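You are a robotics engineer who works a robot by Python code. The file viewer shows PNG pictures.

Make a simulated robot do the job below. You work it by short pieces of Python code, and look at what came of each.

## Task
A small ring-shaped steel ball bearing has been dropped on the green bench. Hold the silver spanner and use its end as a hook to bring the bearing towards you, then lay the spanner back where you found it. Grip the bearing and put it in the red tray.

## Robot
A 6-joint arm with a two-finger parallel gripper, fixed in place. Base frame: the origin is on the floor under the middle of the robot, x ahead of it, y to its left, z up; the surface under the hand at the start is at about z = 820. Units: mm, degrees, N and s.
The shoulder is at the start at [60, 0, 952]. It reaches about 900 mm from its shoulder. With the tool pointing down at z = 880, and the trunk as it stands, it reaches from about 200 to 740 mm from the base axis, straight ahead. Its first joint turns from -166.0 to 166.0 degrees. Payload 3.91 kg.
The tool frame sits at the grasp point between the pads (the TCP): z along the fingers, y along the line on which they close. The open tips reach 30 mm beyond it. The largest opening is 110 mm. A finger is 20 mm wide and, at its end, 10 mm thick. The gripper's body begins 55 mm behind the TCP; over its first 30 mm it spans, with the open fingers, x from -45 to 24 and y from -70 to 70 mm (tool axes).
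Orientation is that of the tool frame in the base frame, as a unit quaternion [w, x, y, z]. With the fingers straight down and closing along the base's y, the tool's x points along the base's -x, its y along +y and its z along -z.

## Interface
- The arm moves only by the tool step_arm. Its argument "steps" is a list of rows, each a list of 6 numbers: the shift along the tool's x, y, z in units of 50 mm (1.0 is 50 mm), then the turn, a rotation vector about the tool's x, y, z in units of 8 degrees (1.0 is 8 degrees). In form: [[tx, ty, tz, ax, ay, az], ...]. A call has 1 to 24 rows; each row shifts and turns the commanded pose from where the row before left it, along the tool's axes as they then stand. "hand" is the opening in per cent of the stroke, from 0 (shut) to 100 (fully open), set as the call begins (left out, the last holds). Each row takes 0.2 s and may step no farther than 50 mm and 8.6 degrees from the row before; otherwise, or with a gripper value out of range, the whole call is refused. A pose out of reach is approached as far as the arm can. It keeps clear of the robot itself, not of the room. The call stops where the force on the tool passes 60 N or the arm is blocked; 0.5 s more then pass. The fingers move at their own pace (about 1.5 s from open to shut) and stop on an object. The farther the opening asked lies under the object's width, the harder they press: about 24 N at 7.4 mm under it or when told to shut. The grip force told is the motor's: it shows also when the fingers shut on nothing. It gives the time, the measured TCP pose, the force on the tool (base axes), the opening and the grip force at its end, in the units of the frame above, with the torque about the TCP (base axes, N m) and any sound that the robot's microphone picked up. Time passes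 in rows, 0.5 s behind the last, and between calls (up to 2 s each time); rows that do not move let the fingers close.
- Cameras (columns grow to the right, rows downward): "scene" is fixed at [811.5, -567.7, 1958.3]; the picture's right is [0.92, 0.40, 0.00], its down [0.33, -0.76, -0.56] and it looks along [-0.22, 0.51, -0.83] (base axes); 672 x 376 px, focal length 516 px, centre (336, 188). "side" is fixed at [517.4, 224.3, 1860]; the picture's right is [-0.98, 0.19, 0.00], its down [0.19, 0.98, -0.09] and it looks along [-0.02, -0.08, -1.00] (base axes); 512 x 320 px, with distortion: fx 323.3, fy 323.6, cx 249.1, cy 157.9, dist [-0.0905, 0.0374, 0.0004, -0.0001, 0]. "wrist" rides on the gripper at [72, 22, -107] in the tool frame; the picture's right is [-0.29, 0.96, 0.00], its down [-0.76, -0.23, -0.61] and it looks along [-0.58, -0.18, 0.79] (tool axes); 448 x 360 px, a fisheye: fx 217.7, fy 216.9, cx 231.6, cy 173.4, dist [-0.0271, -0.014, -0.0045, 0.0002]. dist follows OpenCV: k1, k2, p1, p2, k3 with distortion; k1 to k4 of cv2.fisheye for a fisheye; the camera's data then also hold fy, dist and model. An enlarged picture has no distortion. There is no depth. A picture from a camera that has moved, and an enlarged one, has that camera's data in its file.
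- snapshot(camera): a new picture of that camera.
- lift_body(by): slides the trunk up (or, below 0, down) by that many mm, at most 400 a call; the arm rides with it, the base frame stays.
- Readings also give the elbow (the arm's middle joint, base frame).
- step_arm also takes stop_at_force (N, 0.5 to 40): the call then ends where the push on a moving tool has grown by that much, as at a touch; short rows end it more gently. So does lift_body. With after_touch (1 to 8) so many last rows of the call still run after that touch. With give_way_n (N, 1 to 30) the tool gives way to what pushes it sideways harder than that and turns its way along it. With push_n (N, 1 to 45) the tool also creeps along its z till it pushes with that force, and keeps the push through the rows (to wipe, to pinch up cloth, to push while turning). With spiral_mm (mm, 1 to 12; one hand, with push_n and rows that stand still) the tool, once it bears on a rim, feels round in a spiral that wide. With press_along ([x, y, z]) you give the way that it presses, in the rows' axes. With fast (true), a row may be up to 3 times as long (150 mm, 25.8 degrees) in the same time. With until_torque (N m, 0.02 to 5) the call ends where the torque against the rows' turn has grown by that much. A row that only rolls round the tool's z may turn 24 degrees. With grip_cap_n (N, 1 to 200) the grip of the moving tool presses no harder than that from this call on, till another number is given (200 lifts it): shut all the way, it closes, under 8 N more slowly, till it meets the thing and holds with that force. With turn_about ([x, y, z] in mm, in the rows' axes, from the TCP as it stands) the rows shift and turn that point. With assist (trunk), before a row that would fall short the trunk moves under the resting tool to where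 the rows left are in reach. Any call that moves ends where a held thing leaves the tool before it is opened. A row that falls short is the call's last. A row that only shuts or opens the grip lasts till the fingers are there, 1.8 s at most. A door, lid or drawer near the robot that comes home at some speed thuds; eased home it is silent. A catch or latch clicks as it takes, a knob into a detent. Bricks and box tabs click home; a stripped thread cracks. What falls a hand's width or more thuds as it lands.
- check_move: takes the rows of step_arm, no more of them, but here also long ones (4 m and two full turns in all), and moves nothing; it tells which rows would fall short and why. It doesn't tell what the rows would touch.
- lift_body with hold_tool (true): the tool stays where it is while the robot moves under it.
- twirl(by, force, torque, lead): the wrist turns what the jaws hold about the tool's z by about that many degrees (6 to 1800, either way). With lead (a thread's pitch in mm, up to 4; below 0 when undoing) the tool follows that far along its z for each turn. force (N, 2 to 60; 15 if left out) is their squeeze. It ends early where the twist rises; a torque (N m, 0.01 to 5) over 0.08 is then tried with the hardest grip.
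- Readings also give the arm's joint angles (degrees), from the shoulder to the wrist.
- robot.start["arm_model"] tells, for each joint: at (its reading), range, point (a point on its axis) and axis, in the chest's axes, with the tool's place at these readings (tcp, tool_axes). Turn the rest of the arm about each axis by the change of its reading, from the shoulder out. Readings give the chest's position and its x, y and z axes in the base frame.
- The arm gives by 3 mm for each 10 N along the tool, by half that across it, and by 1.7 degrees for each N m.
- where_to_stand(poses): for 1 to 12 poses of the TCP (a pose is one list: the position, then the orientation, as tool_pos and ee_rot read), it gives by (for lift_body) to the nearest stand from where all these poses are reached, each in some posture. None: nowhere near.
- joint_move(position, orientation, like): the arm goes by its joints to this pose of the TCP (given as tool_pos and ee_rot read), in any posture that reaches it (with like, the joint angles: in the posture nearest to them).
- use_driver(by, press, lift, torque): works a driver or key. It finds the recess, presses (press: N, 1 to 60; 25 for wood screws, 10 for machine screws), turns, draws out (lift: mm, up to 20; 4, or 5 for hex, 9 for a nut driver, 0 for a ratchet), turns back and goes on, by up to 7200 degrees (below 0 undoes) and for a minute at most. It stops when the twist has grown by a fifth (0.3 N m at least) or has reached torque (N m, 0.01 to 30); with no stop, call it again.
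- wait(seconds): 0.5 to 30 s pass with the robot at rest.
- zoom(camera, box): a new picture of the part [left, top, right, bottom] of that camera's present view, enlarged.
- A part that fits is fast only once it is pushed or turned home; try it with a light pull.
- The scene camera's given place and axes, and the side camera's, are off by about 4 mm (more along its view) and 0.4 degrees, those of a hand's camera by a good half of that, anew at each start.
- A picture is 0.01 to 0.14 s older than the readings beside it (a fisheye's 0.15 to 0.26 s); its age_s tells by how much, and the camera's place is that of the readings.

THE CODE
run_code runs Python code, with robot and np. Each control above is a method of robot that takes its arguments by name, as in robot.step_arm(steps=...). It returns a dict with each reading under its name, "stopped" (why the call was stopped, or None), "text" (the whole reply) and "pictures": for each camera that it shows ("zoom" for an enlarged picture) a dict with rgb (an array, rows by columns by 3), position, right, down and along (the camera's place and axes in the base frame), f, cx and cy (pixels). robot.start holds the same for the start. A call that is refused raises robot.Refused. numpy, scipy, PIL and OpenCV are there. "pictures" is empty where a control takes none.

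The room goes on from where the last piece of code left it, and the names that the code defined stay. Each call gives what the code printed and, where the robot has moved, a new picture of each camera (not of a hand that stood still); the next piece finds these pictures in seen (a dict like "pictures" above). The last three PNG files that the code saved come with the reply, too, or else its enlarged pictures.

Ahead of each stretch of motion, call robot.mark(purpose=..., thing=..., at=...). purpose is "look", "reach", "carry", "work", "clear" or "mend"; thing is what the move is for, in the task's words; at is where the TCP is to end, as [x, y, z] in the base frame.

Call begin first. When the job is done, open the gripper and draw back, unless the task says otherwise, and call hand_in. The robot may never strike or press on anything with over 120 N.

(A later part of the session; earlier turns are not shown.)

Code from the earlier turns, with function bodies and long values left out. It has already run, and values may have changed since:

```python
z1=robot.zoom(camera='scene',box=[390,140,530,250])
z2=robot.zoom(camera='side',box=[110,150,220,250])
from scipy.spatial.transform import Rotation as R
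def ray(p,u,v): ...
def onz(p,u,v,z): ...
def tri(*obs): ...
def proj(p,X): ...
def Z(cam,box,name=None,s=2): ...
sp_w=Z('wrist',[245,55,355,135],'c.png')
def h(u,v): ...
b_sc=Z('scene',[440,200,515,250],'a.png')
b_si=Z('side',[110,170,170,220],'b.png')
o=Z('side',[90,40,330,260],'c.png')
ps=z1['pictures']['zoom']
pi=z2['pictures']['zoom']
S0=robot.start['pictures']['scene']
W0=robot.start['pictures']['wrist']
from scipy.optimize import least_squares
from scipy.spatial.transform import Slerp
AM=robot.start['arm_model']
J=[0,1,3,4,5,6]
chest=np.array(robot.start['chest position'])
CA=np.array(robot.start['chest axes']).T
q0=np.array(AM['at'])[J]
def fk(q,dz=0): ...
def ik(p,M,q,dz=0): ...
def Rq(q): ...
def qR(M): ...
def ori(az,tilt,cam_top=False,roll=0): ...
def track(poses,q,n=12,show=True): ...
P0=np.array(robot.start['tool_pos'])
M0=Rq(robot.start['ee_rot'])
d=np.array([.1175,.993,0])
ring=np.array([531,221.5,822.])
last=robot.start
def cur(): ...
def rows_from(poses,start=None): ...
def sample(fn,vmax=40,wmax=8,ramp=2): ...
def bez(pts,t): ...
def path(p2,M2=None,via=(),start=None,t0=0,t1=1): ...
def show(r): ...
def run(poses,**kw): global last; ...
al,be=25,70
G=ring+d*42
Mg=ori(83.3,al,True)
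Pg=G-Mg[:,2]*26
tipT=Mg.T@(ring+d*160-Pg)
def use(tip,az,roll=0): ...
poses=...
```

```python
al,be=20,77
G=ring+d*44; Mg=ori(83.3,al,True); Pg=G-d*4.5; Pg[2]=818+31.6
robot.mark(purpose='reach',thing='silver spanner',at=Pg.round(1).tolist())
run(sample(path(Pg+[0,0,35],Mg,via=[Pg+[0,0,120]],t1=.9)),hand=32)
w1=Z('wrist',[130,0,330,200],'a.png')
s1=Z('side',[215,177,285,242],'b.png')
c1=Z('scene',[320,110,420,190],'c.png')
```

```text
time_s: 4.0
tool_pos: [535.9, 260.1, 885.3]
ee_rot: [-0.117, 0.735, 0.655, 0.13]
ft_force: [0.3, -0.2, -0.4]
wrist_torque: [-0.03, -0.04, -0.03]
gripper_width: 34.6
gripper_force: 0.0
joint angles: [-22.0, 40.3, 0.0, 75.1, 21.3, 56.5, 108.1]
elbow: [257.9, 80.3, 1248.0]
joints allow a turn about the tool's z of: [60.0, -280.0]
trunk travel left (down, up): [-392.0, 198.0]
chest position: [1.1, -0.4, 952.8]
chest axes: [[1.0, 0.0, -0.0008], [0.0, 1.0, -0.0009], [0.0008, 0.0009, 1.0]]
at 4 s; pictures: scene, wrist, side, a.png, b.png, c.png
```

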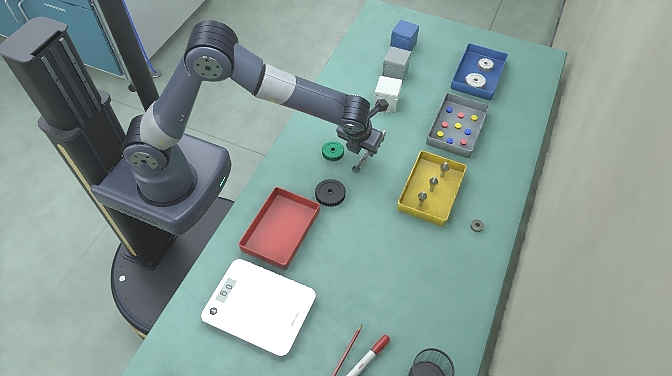

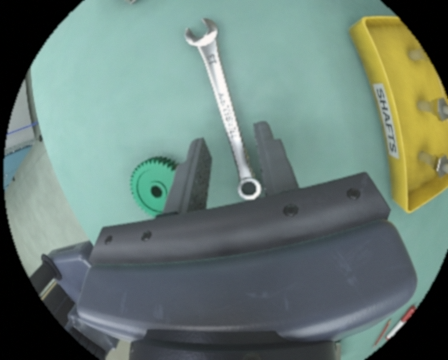

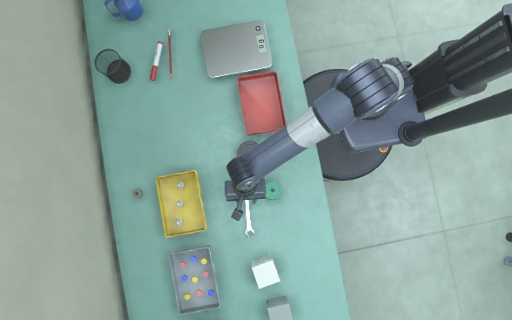

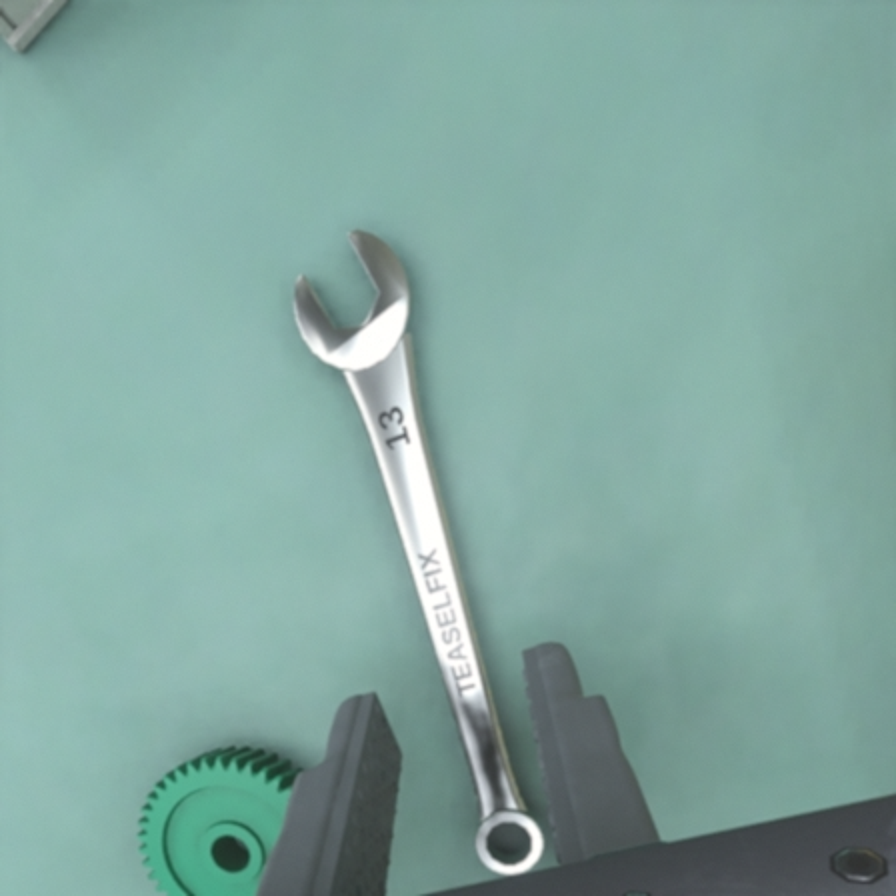

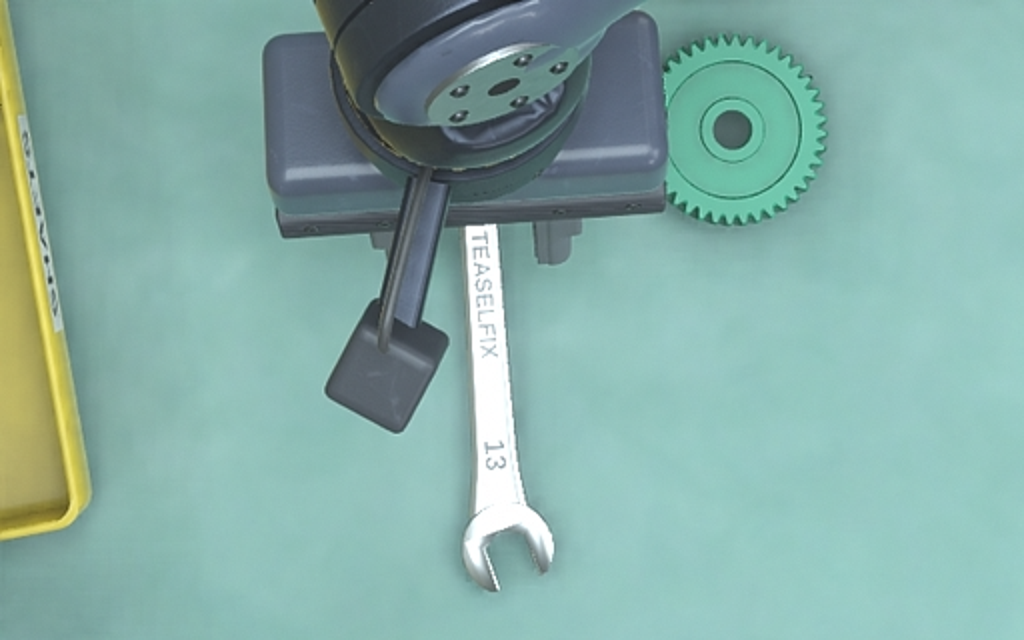

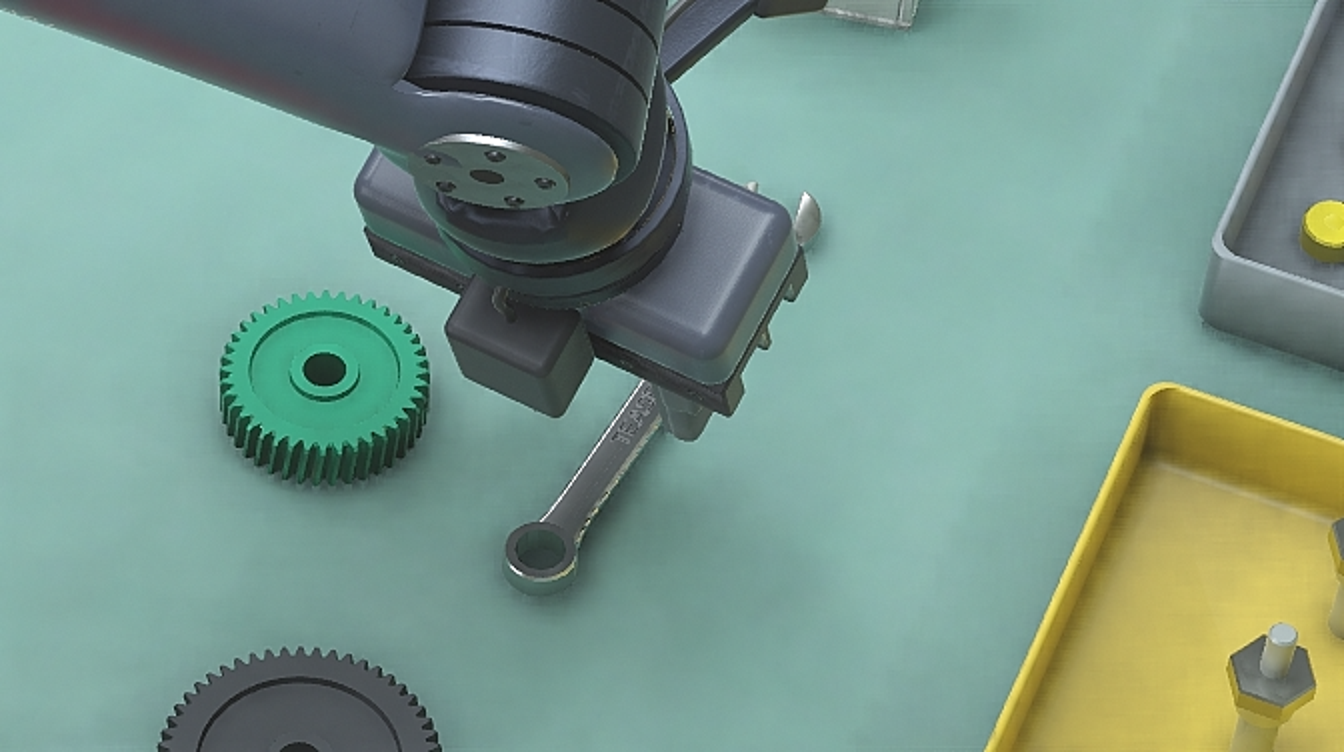

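```python
print('ring',tri((w1,*h(509,843)),(sp_w,*h(114,567))))
print('13',tri((w1,*h(394,428)),(sp_w,*h(568,482))))
print('tip near',tri((w1,*h(303,276)),(sp_w,*h(733,401))))
print('tip far',tri((w1,*h(352,232)),(sp_w,*h(739,459))))
p,M=cur()
for z in (822,826):
    for q in ((509,843),(470,690),(394,428),(303,276),(352,232)):
        X=onz(w1,*h(*q),z); print(z,X.round(1),(M.T@(X-p)).round(1))
for t in ([10,17.3,30],[10,-17.3,30],[-10,-17.3,30]):
    print(t,proj(w1,p+M@t)*2+.5,proj(s1,p+M@t)*2+.5)
```

```text
ring (array([531.6, 221.4, 831.5]), [0.3, 0.3])
13 (array([545.2, 338.8, 828.9]), [0.4, 0.4])
tip near (array([537.8, 379.5, 826.3]), [0.6, 0.6])
tip far (array([553. , 382.1, 826.3]), [0.5, 0.5])
822 [530.2 217.6 822. ] [-62.   -0.7  44.7]
822 [537.1 267.8 822. ] [-14.5   0.4  62.1]
822 [544.6 340.3 822. ] [53.9 -0.4 87.2]
822 [537.3 381.  822. ] [ 91.1 -12.4 100.9]
822 [552.7 383.8 822. ] [ 95.3   2.7 102.4]
826 [530.9 219.1 826. ] [-59.2  -0.2  41.5]
826 [537.6 268.2 826. ] [-12.7   0.9  58.5]
826 [545.  339.2 826. ] [54.3  0.1 83.1]
826 [537.8 379.  826. ] [ 90.7 -11.6  96.4]
826 [552.9 381.7 826. ] [94.8  3.1 98. ]
[10, 17.3, 30] [512.49457059 645.41706691] [416.61258072 277.81154704]
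[10, -17.3, 30] [373.48634569 684.88144834] [526.69078629 269.51824301]
[-10, -17.3, 30] [401.95928629 751.22414321] [522.09971193 208.52049297]
at 4 s; pictures: none, as the robot has not moved
```

```python
Pg[0]-=0.8
zs=[880,875,870,865,861,858,856,854.5,853.3,852.3,851.3,850.3,849.3,848.3,847.3,846.3,845.3]
run([(np.array([Pg[0],Pg[1],z]),Mg) for z in zs],stop_at_force=2.5)
w2=Z('wrist',[130,0,330,200],'a.png')
```

```text
time_s: 7.1
tool_pos: [534.7, 261.0, 852.1]
ee_rot: [-0.117, 0.735, 0.655, 0.13]
ft_force: [0.2, 0.5, -0.5]
wrist_torque: [0.0, -0.02, 0.05]
gripper_width: 34.6
gripper_force: 0.1
joint angles: [-22.2, 43.1, 0.0, 76.8, 22.5, 52.3, 106.2]
elbow: [270.6, 85.9, 1238.4]
joints allow a turn about the tool's z of: [60.0, -280.0]
trunk travel left (down, up): [-392.0, 198.0]
chest position: [1.2, -0.3, 952.8]
chest axes: [[1.0, 0.0, -0.0009], [0.0, 1.0, -0.0009], [0.0009, 0.0009, 1.0]]
stopped in row 13: the force on the tool changed by as much as was asked; the commanded pose now lies on the row's line, as far along as the tool got
at 7 s; pictures: scene, wrist, side, a.png
```

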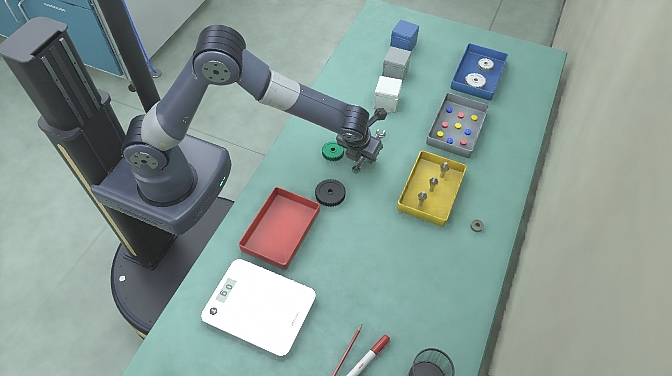

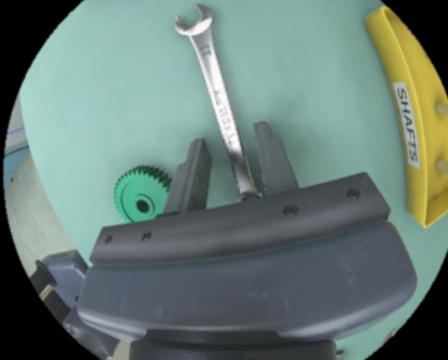

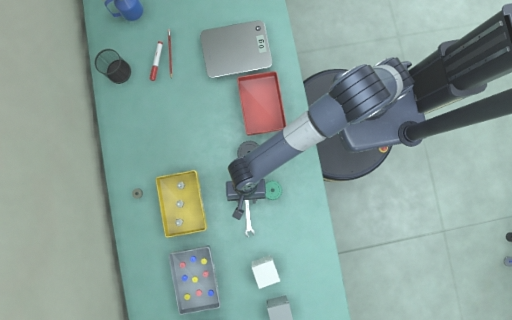

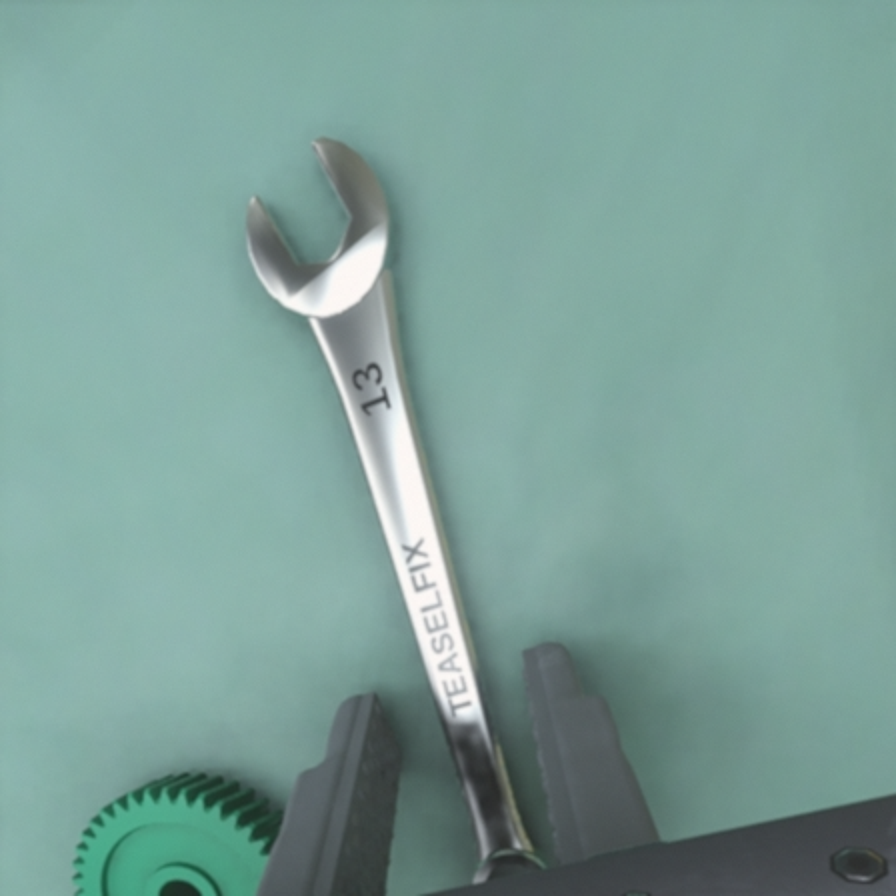

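```python
p,M=cur()
run([(p+[0,0,.2],M)],hand=0)
if last['gripper_force']<15 or last['gripper_width']>14:
    last=robot.wait(seconds=0.5); print(last['text'])
Pgrip,Mgrip=cur()
w3=Z('wrist',[130,0,330,200],'a.png')
```

```text
time_s: 7.8
tool_pos: [534.7, 260.8, 852.2]
ee_rot: [-0.117, 0.736, 0.654, 0.129]
ft_force: [-0.2, -0.5, 0.4]
wrist_torque: [0.0, 0.0, 0.0]
gripper_width: 12.4
gripper_force: 23.4
joint angles: [-22.2, 43.1, 0.0, 76.7, 22.5, 52.4, 106.3]
elbow: [270.6, 85.9, 1238.4]
joints allow a turn about the tool's z of: [60.0, -280.0]
trunk travel left (down, up): [-392.0, 198.0]
chest position: [1.2, -0.3, 952.8]
chest axes: [[1.0, 0.0, -0.0009], [0.0, 1.0, -0.0009], [0.0009, 0.0009, 1.0]]
at 8 s; pictures: scene, wrist, side, a.png
```

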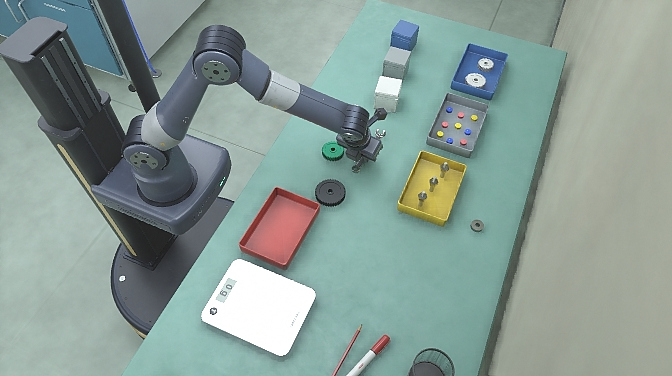

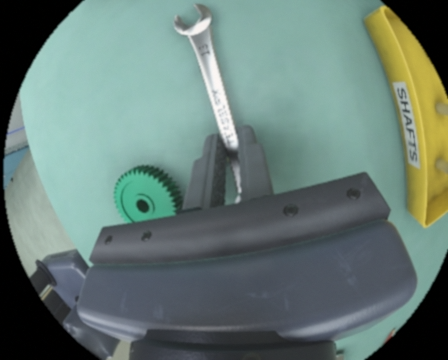

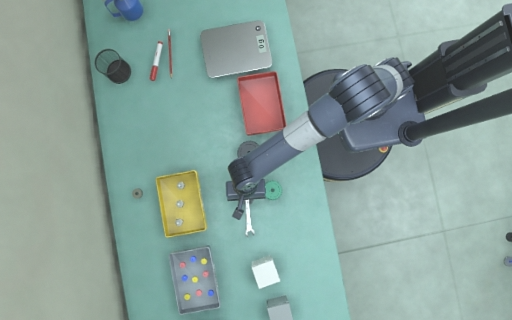

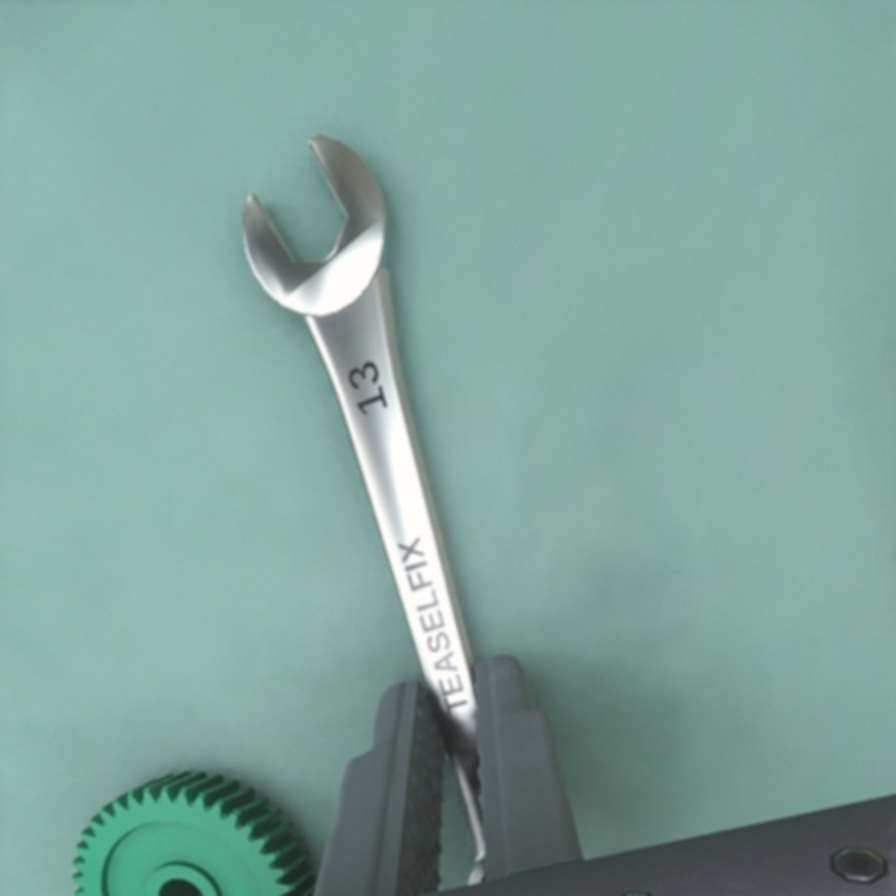

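```python
ZB=820.4
print(tri((w1,*h(303,276)),(w2,*h(255,196)),(sp_w,*h(733,401))),tri((w1,*h(352,232)),(w2,*h(315,140)),(sp_w,*h(739,459))))
tS=onz(w3,*h(251,195),825.5); tL=onz(w3,*h(311,138),825.5)
tS[2]=tL[2]=823.7
tS=Mgrip.T@(tS-Pgrip); tL=Mgrip.T@(tL-Pgrip); tipT=(tS+tL)/2
nT=Mgrip.T@np.array([0,0,1.]); dT=Mgrip.T@d
ringT=Mgrip.T@(np.array([530,221.4,825])-Pgrip)
print(tS,tL,nT,dT,ringT)
def use(tip,az,roll=8,b=None):
    M=ori(az,be if b is None else b,False)@R.from_rotvec(-nT*np.radians(roll)).as_matrix()
    return (np.array(tip,float)-M@tipT,M)
B=np.array([876.7,181,830.])
u=lambda a:np.array([np.cos(np.radians(a)),np.sin(np.radians(a)),0])
az=46
tip0=B+u(48)*27; tip0[2]=845
P1,M1=use(tip0,az)
print(P1,P1+M1@tS,P1+M1@tL,M1@nT,M1@dT)
fn=path(P1,M1,via=[Pgrip+[0,0,190],P1+[-120,0,110],P1+[0,0,70]],t0=.06,t1=.85)
poses=sample(fn,vmax=35,wmax=7.5)
q=np.array(last['joint angles'])[J]
for p,M in poses:
    q,e=ik(p,M,q); print(p.round(),(p+M@tipT).round(),(p+M@[72,22,-107]).round(),q.round(),round(e,1))
print(len(poses))
```

```text
(array([538. , 380. , 826.3]), [1.1, 0.9, 0.2]) (array([553.2, 382.4, 826.5]), [0.9, 0.8, 0.2])
[103.34841482 -11.18324854  68.12222011] [107.44280838   3.67342665  69.56212239] [ 0.3430125  -0.0034929  -0.93932435] [9.39262606e-01 5.49360735e-04 3.42987909e-01] [-4.66019665e+01  3.56045860e-02  1.19392399e+01]
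[874.33841706 160.69689863 962.53592994] [900.19849451 195.66569356 846.10983089] [889.33455823 206.46412701 843.89016911] [-0.68687371 -0.71630678 -0.12291911] [-0.01628896  0.18424722 -0.9826713 ]
[535. 261. 864.] [546. 383. 835.] [561. 289. 989.] [-22.  42.  76.  22.  54. 107.] 0.0
[538. 260. 886.] [548. 382. 858.] [ 563.  288. 1011.] [-22.  41.  74.  21.  57. 109.] 0.0
[544. 257. 913.] [549. 378. 881.] [ 560.  289. 1038.] [-22.  38.  73.  18.  58. 107.] 0.0
[554. 253. 934.] [552. 373. 899.] [ 554.  291. 1059.] [-23.  37.  72.  15.  58. 103.] 0.0
[565. 248. 954.] [558. 367. 913.] [ 551.  290. 1077.] [-23.  35.  71.  12.  57.  99.] 0.0
[579. 242. 970.] [566. 359. 925.] [ 551.  287. 1090.] [-22.  34.  69.  10.  56.  94.] 0.0
[595. 236. 985.] [577. 349. 934.] [ 552.  282. 1100.] [-22.  34.  68.   8.  54.  88.] 0.0
[612. 229. 998.] [590. 339. 941.] [ 555.  275. 1106.] [-21.  34.  67.   7.  52.  82.] 0.0
[ 631.  222. 1008.] [605. 328. 945.] [ 560.  267. 1109.] [-20.  34.  66.   6.  49.  75.] 0.0
[ 650.  216. 1017.] [622. 317. 948.] [ 567.  257. 1109.] [-19.  35.  64.   7.  46.  68.] 0.0
[ 670.  209. 1024.] [641. 305. 949.] [ 576.  246. 1107.] [-17.  36.  63.   8.  42.  60.] 0.0
[ 690.  202. 1029.] [660. 294. 948.] [ 586.  235. 1101.] [-16.  37.  62.  11.  39.  50.] 0.0
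[ 710.  196. 1033.] [681. 282. 945.] [ 597.  222. 1094.] [-14.  39.  60.  15.  36.  39.] 0.0
[ 729.  190. 1035.] [702. 271. 942.] [ 610.  209. 1084.] [-13.  41.  59.  21.  33.  27.] 0.0
[ 749.  185. 1035.] [724. 260. 937.] [ 624.  195. 1073.] [-11.  43.  57.  29.  31.  13.] 0.0
[ 767.  180. 1035.] [746. 249. 932.] [ 639.  181. 1060.] [-9. 45. 54. 38. 30. -2.] 0.0
[ 784.  176. 1033.] [768. 240. 925.] [ 655.  167. 1047.] [ -8.  48.  52.  47.  30. -17.] 0.0
[ 801.  172. 1029.] [789. 231. 919.] [ 671.  153. 1032.] [ -7.  51.  48.  56.  31. -31.] 0.0
[ 816.  169. 1025.] [810. 223. 911.] [ 689.  139. 1017.] [ -5.  55.  45.  64.  33. -44.] 0.0
[ 829.  166. 1020.] [830. 216. 904.] [ 706.  126. 1001.] [ -4.  59.  40.  69.  36. -55.] 0.0
[ 841.  164. 1013.] [849. 210. 896.] [724. 114. 985.] [ -3.  63.  35.  73.  40. -64.] 0.0
[ 852.  163. 1006.] [866. 205. 888.] [742. 102. 969.] [ -2.  67.  29.  76.  44. -72.] 0.0
[863. 161. 994.] [884. 202. 877.] [761.  93. 952.] [ -1.  72.  21.  76.  48. -75.] 0.0
[873. 161. 974.] [894. 201. 856.] [770.  92. 931.] [ -1.  77.  16.  75.  48. -74.] 0.0
[874. 161. 963.] [895. 201. 845.] [772.  92. 920.] [ -1.  78.  16.  76.  48. -75.] 0.0
25
at 8 s; pictures: none, as the robot has not moved
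```

```python
az=43; roll=7
P1,M1=use(tip0,az,roll)
robot.mark(purpose='carry',thing='silver spanner',at=P1.round(1).tolist())
fn=path(P1,M1,via=[Pgrip+[0,0,200],P1+[-120,0,115],P1+[0,0,70]],t0=.06,t1=.85)
ta=0.075
run(sample(lambda t:fn(t*ta),vmax=18,wmax=7.5))
w4=Z('wrist',[130,0,330,200],'a.png')
```

```text
time_s: 9.5
tool_pos: [540.6, 258.1, 904.6]
ee_rot: [-0.099, 0.725, 0.668, 0.135]
ft_force: [-1.0, 0.8, -0.5]
wrist_torque: [-0.07, 0.0, -0.04]
gripper_width: 12.4
gripper_force: 24.2
joint angles: [-22.3, 38.8, 0.0, 73.3, 18.9, 58.5, 108.3]
elbow: [248.7, 78.2, 1255.7]
joints allow a turn about the tool's z of: [60.0, -280.0]
trunk travel left (down, up): [-392.0, 198.0]
chest position: [1.3, -0.3, 952.8]
chest axes: [[1.0, 0.0, -0.0009], [0.0, 1.0, -0.001], [0.0009, 0.001, 1.0]]
at 9 s; pictures: scene, wrist, side, a.png
```

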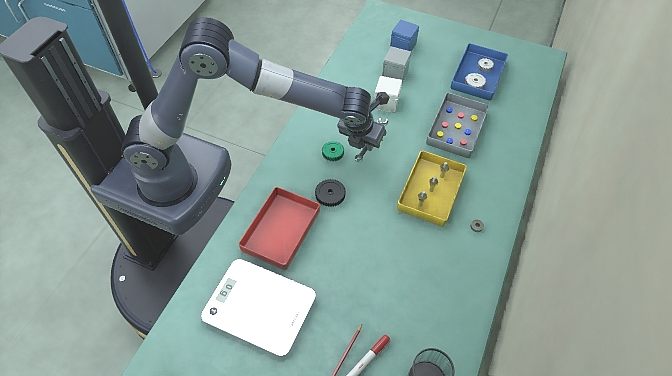

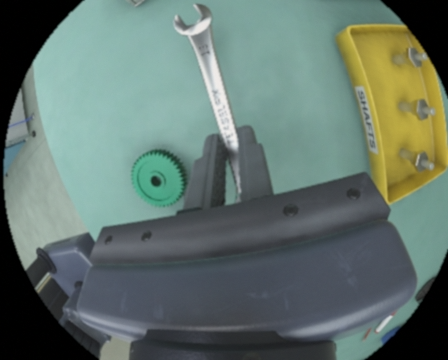

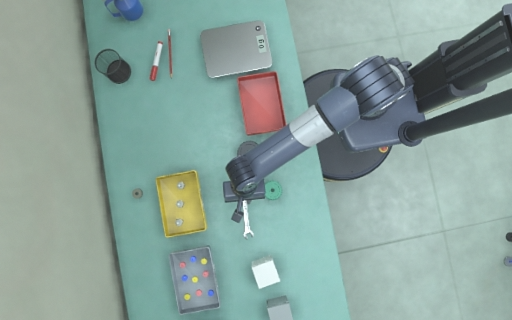

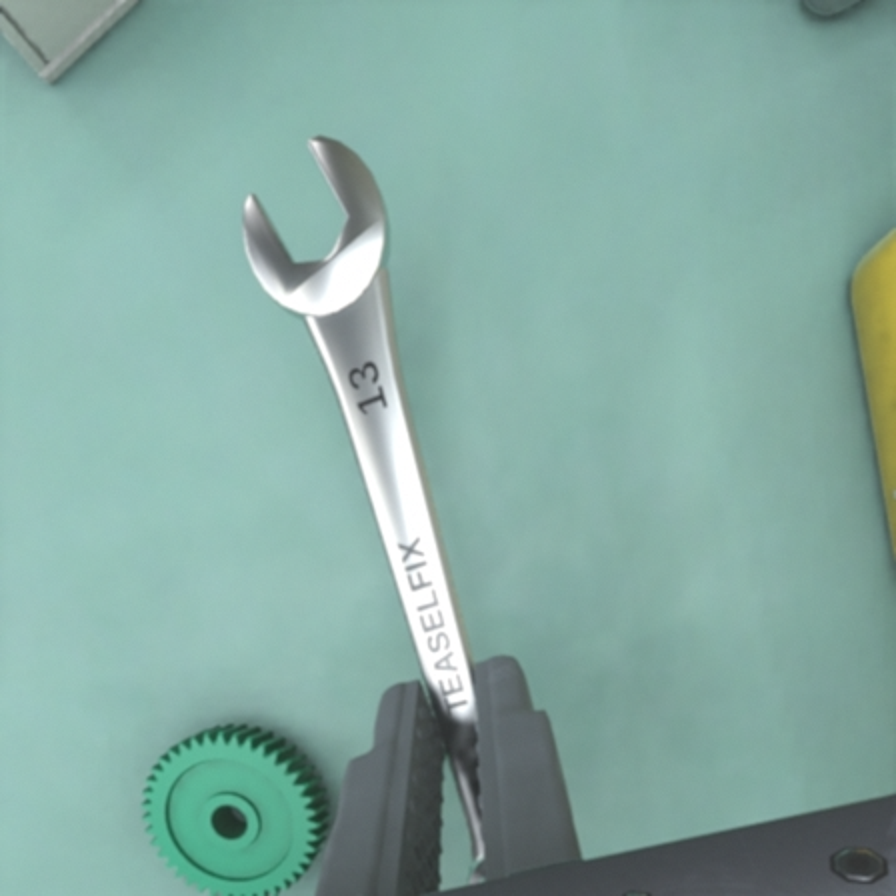

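```python
poses=sample(lambda t:fn(ta+t*(1-ta)),vmax=35,wmax=7.9)
print(len(poses)); 
if len(poses)>24: poses=sample(lambda t:fn(ta+t*(1-ta)),vmax=38,wmax=8.3)
ck=robot.check_move(steps=rows_from(poses))['text']; print(ck)
if 'every row' in ck:
    run(poses)
    w5=Z('wrist',[130,0,330,200],'a.png')
    s5=Z('side',[110,160,180,215],'b.png')
    c5=Z('scene',[440,190,530,250],'c.png')
```

```text
22
every row is in reach
time_s: 14.2
tool_pos: [871.3, 162.8, 964.7]
ee_rot: [0.559, -0.255, 0.739, 0.277]
ft_force: [-0.7, -0.6, -1.4]
wrist_torque: [0.0, 0.01, -0.01]
gripper_width: 12.4
gripper_force: 24.3
joint angles: [-1.7, 73.4, 0.0, 24.3, 79.6, 43.2, -80.5]
elbow: [398.1, 13.1, 1083.2]
joints allow a turn about the tool's z of: [250.0, -90.0]
trunk travel left (down, up): [-392.0, 198.0]
chest position: [1.9, 0.5, 951.9]
chest axes: [[1.0, 0.0, -0.0016], [0.0, 1.0, -0.0006], [0.0016, 0.0006, 1.0]]
at 14 s; pictures: scene, wrist, side, a.png, b.png, c.png
```

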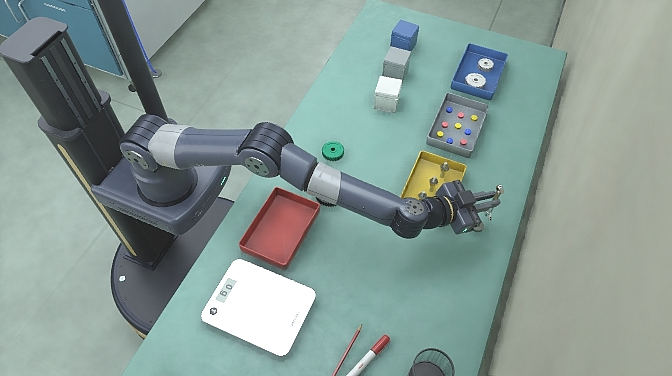

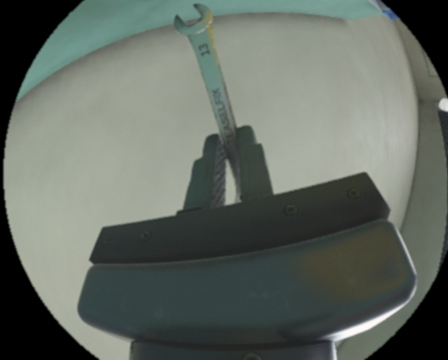

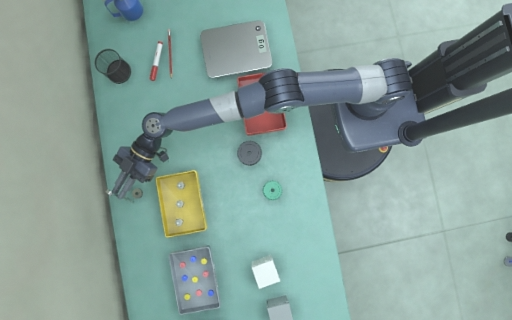

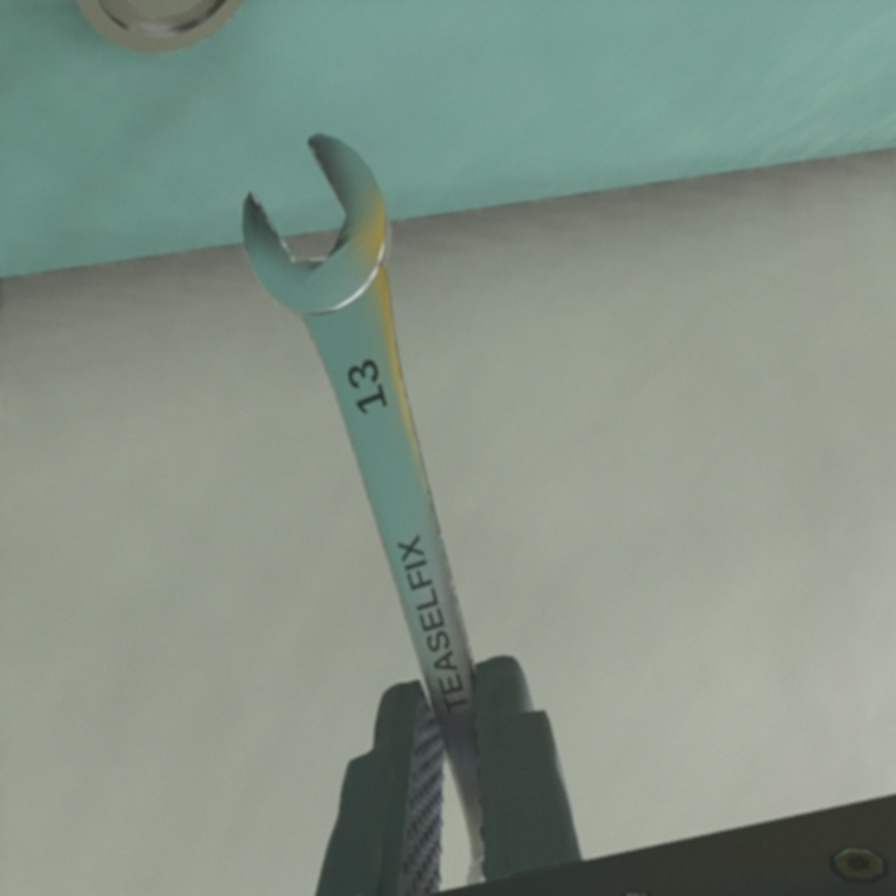

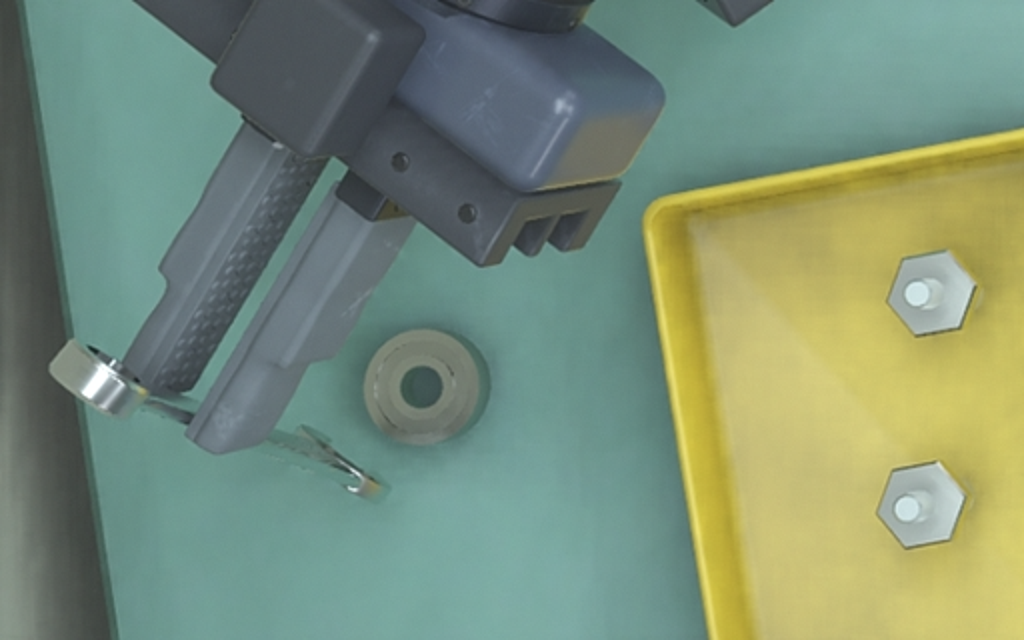

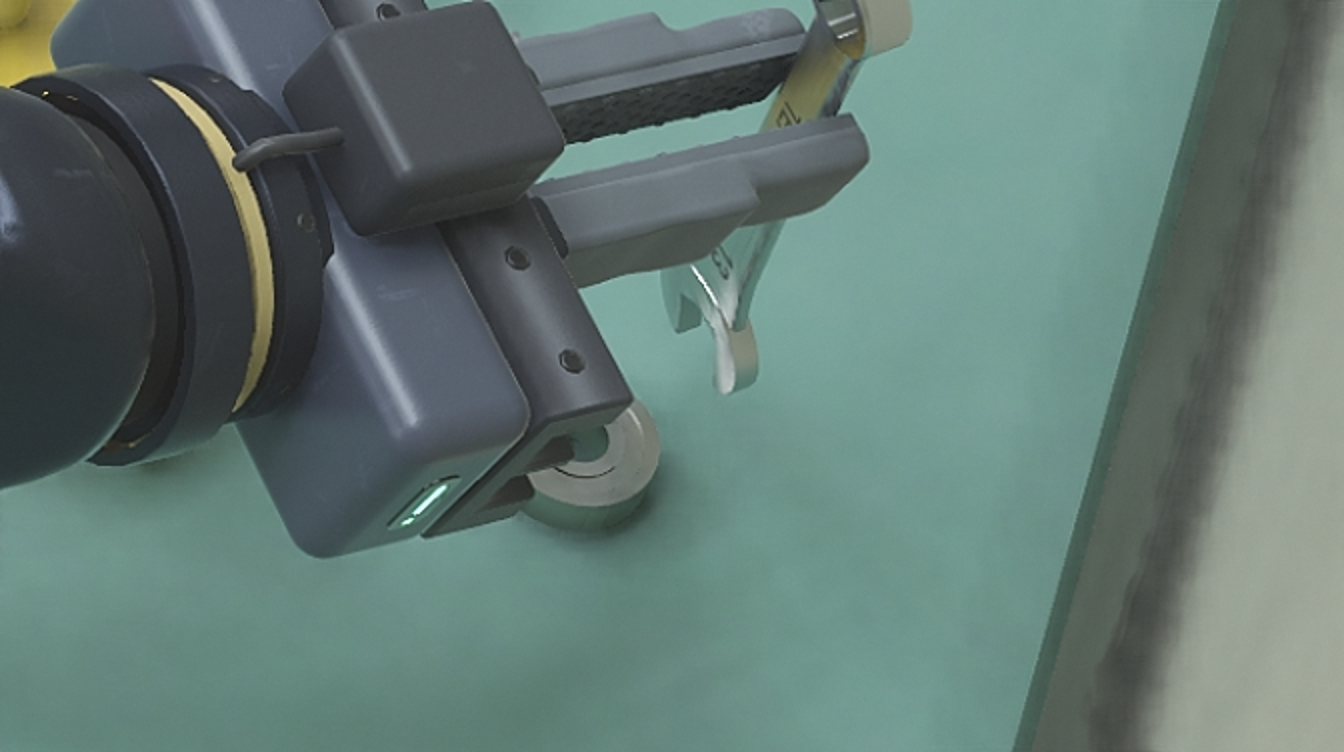

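```python
p,M=cur()
for n,t in (('S',tS),('L',tL),('ring',ringT)):
    X=p+M@t; print(n,X.round(1),(proj(s5,X)*2+.5).round(),(proj(c5,X)*2+.5).round(),(proj(w5,X)*2+.5).round())
print('B',(proj(s5,B)*2+.5).round(),(proj(c5,B)*2+.5).round())
pts=np.array([onz(w5,*h(*q),830.4)[:2] for q in ((78,3),(90,24),(112,42),(155,52),(200,41),(228,21),(242,2))])
s=least_squares(lambda c:np.linalg.norm(pts-c,axis=1)-16,B[:2]); print(s.x,s.fun.round(1))
# relative measure in the two fixed cameras
bt=tri((s5,*h(421,387)),(c5,*h(581,440)))[0]; print(bt)
print('ring',tri((s5,*h(98,377)),(c5,*h(862,0))))
for n,q,t in (('S',(733,390),tS),('L',(688,328),tL)):
    X=p+M@t
    print(n,onz(c5,*h(*q),bt[2]+X[2]-830.4)-bt, X-B)
```

```text
S [900.3 195.1 848.2] [315. 456.] [742. 338.] [251. 178.]
L [890.1 206.5 845.8] [362. 490.] [703. 282.] [312. 121.]
ring [ 890.9  174.2 1007.1] [ 79. 388.] [883. -47.] [506. 879.]
B [416. 387.] [588. 400.]
[881.78260895 184.35544573] [ 0.   0.1 -0.  -0.2  0.1  0.2 -0.1]
[879.3 180.4 816.6]
ring (array([891. , 171.7, 995.8]), [0.2, 0.2])
S [23.32521319 11.50229231 17.84573037] [23.57101135 14.1369812  18.24573037]
L [11.57750044 23.79186403 15.41274167] [13.35611148 25.50775784 15.81274167]
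at 14 s; pictures: none, as the robot has not moved
```

```python
B=np.array([879.3,183.6,830.4])
tip1=B+u(48)*25; tip1[2]=824.4
P2,M2=use(tip1,az,roll)
robot.mark(purpose='reach',thing='ball bearing (with the spanner end)',at=P2.round(1).tolist())
f2=path(P2,M2)
run([f2(t) for t in (.15,.35,.55,.72,.84,.93,1)],stop_at_force=2.5)
w6=Z('wrist',[130,0,270,100],'a.png')
s6=Z('side',[110,160,180,215],'b.png')
c6=Z('scene',[440,190,530,250],'c.png')
p,M=cur(); print(p+M@tS,p+M@tL)
```

```text
time_s: 15.9
tool_pos: [871.2, 164.4, 941.6]
ee_rot: [0.559, -0.255, 0.738, 0.277]
ft_force: [-0.3, -0.9, -1.1]
wrist_torque: [-0.02, 0.01, -0.03]
gripper_width: 12.4
gripper_force: 23.7
joint angles: [-1.9, 75.1, 0.0, 24.7, 81.9, 42.7, -83.5]
elbow: [404.3, 12.2, 1078.7]
joints allow a turn about the tool's z of: [250.0, -90.0]
trunk travel left (down, up): [-392.0, 198.0]
chest position: [1.9, 0.5, 951.9]
chest axes: [[1.0, 0.0, -0.0016], [0.0, 1.0, -0.0006], [0.0016, 0.0006, 1.0]]
[900.2847105  196.81631749 825.19613949] [890.06673429 208.18323157 822.75802519]
at 16 s; pictures: scene, wrist, side, a.png, b.png, c.png
```

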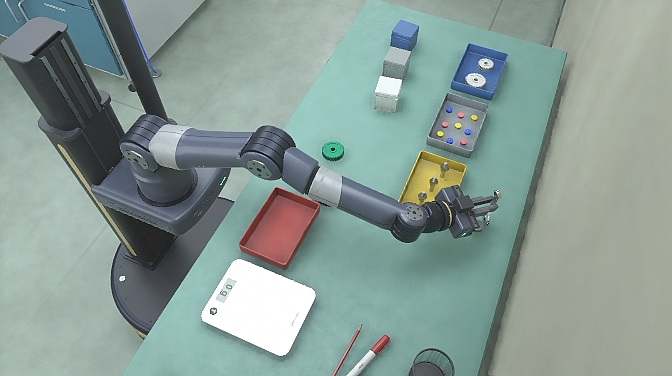

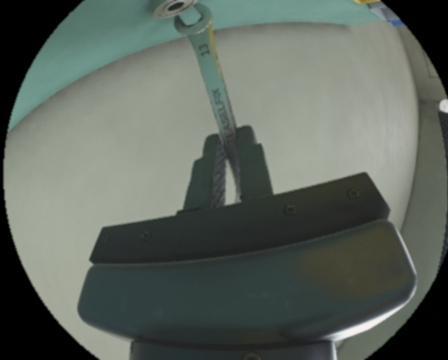

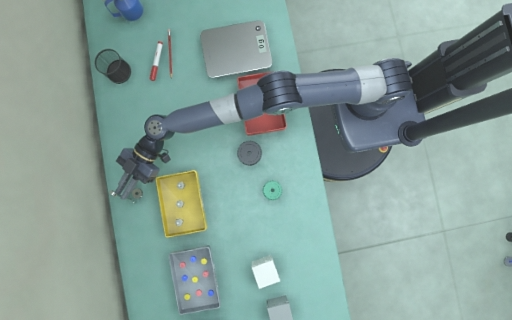

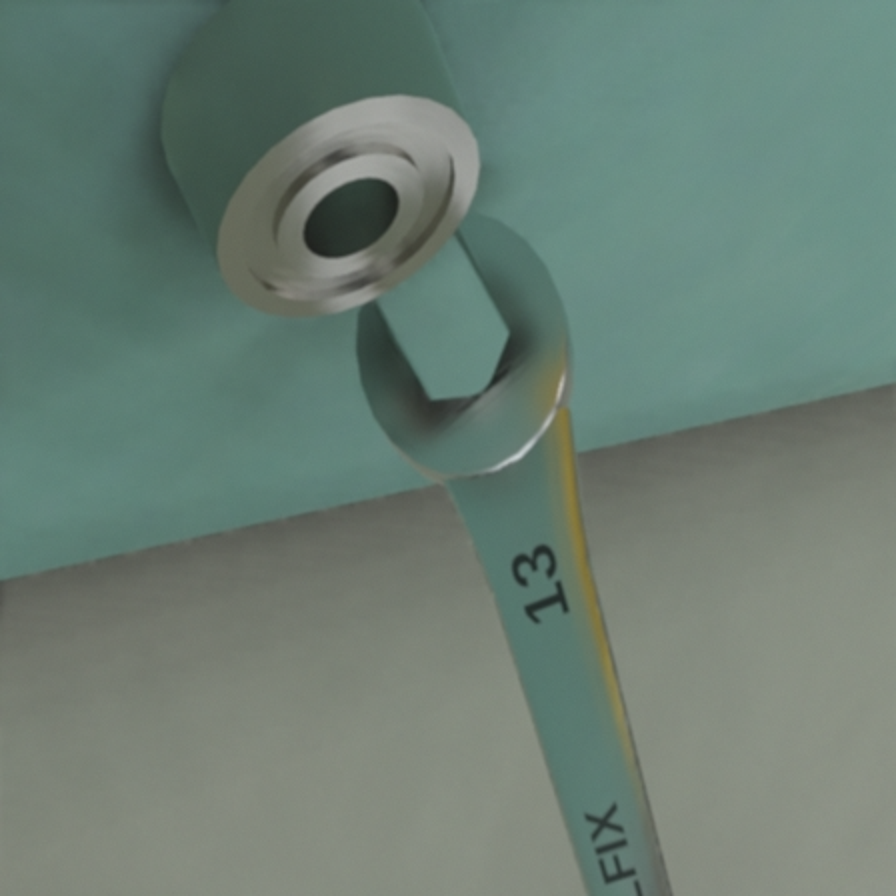

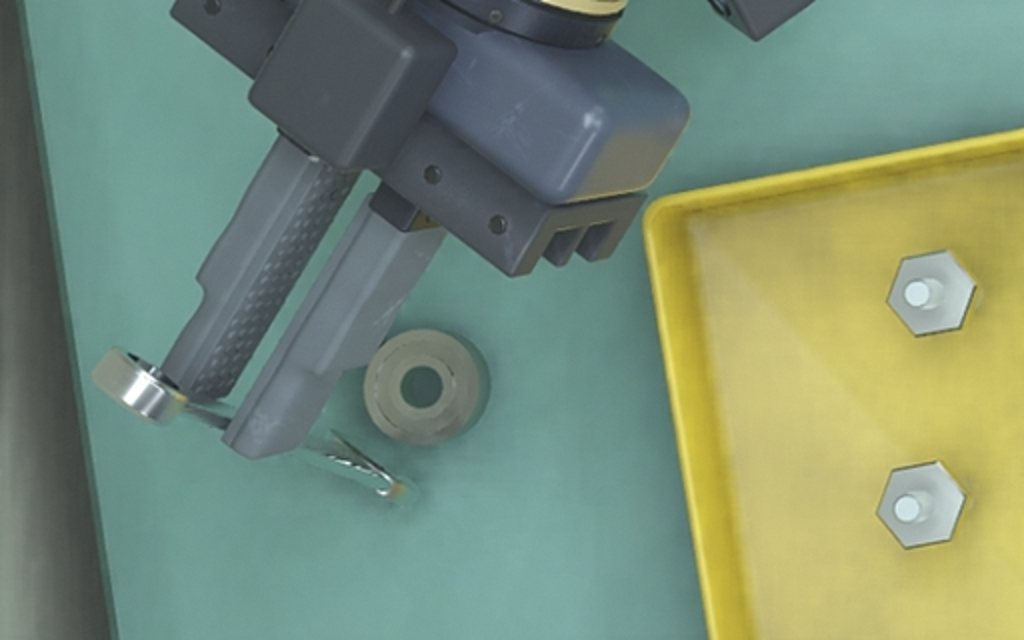

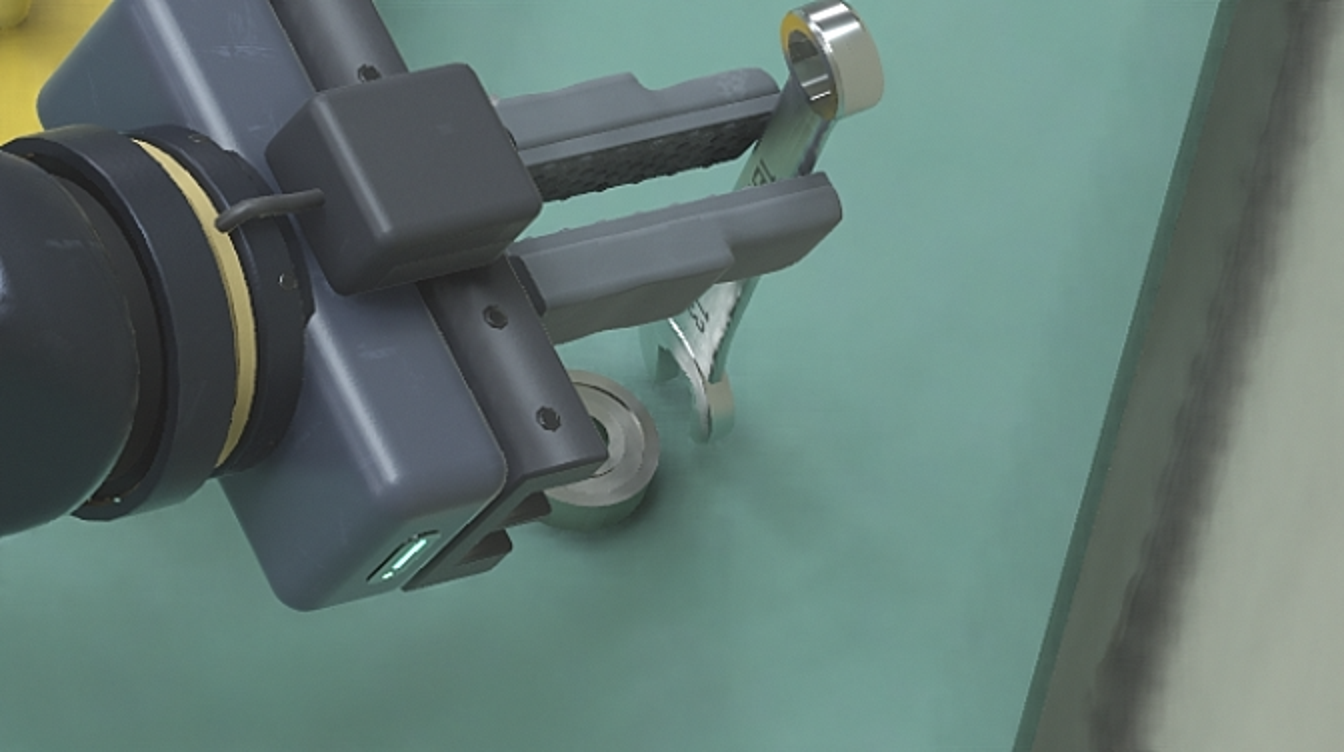

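```python
e6=[(217,255),(235,192),(290,132),(350,103),(405,95),(455,113),(480,162),(462,222),(410,277),(350,310),(300,317),(245,300)]
e5=[(78,3),(90,24),(112,42),(155,52),(200,41),(228,21),(242,2)]
def res(x):
    return np.r_[[np.linalg.norm(onz(w6,*h(*q),x[2])[:2]-x[:2])-x[3] for q in e6],[np.linalg.norm(onz(w5,*h(*q),x[2])[:2]-x[:2])-x[3] for q in e5]]
s=least_squares(res,[880,184,830,16]); print(s.x,s.fun.round(1))
s=least_squares(lambda x:res(np.r_[x,16]),[880,184,830]); print(s.x,s.fun.round(1))
print(onz(w6,*h(351,218),830.4),onz(w6,*h(351,218),832))
# yellow corner relative to the bearing, side camera
bb=onz(s6,*h(421,387),830.4)
for q in ((650,203),(643,222),(670,195)): print(onz(s6,*h(*q),854)-bb)
```

```text
[878.84346925 183.15241772 832.24616489  15.93574099] [-0.3 -0.3 -0.  -0.   0.1  0.   0.2  0.3  0.   0.1 -0.4 -0.8  0.5  0.6
  0.5  0.1  0.1 -0.1 -0.6]
[879.09460177 183.34448613 832.07066229] [-0.4 -0.4 -0.1 -0.1 -0.  -0.   0.2  0.3  0.   0.1 -0.4 -0.8  0.5  0.6
  0.5  0.1 -0.  -0.2 -0.7]
[881.50417049 185.39755095 830.4       ] [878.85271177 183.49918536 832.        ]
[-77.21958089 -36.42178867  23.6       ]
[-74.5076908  -31.69288447  23.6       ]
[-82.91565017 -37.54157018  23.6       ]
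at 16 s; pictures: none, as the robot has not moved
```

```python
B=np.array([879.0,183.3,831.])
tip2=B+u(228)*40; tip2[2]=824.3
P3,M3=use(tip2,az,roll)
robot.mark(purpose='work',thing='ball bearing (hooked with the spanner)',at=P3.round(1).tolist())
run(sample(path(P3,M3),vmax=5,ramp=2),stop_at_force=4)
w7=Z('wrist',[130,0,270,100],'a.png')
s7=Z('side',[115,145,185,200],'b.png')
c7=Z('scene',[425,200,515,260],'c.png')
p,M=cur(); print(p+M@tS,p+M@tL)
```

```text
time_s: 19.3
tool_pos: [828.6, 117.4, 942.0]
ee_rot: [0.557, -0.259, 0.739, 0.276]
ft_force: [-0.6, -0.1, -1.2]
wrist_torque: [0.01, 0.0, -0.01]
gripper_width: 12.4
gripper_force: 23.7
joint angles: [2.5, 66.0, 0.0, 42.9, 89.9, 46.5, -96.9]
elbow: [379.1, -13.8, 1127.3]
joints allow a turn about the tool's z of: [270.0, -70.0]
trunk travel left (down, up): [-392.0, 198.0]
chest position: [1.8, 0.4, 951.9]
chest axes: [[1.0, 0.0, -0.0015], [0.0, 1.0, -0.0004], [0.0015, 0.0004, 1.0]]
[857.35523846 149.09483207 825.31593662] [847.07288792 160.38789487 822.80632016]
at 19 s; pictures: scene, wrist, side, a.png, b.png, c.png
```

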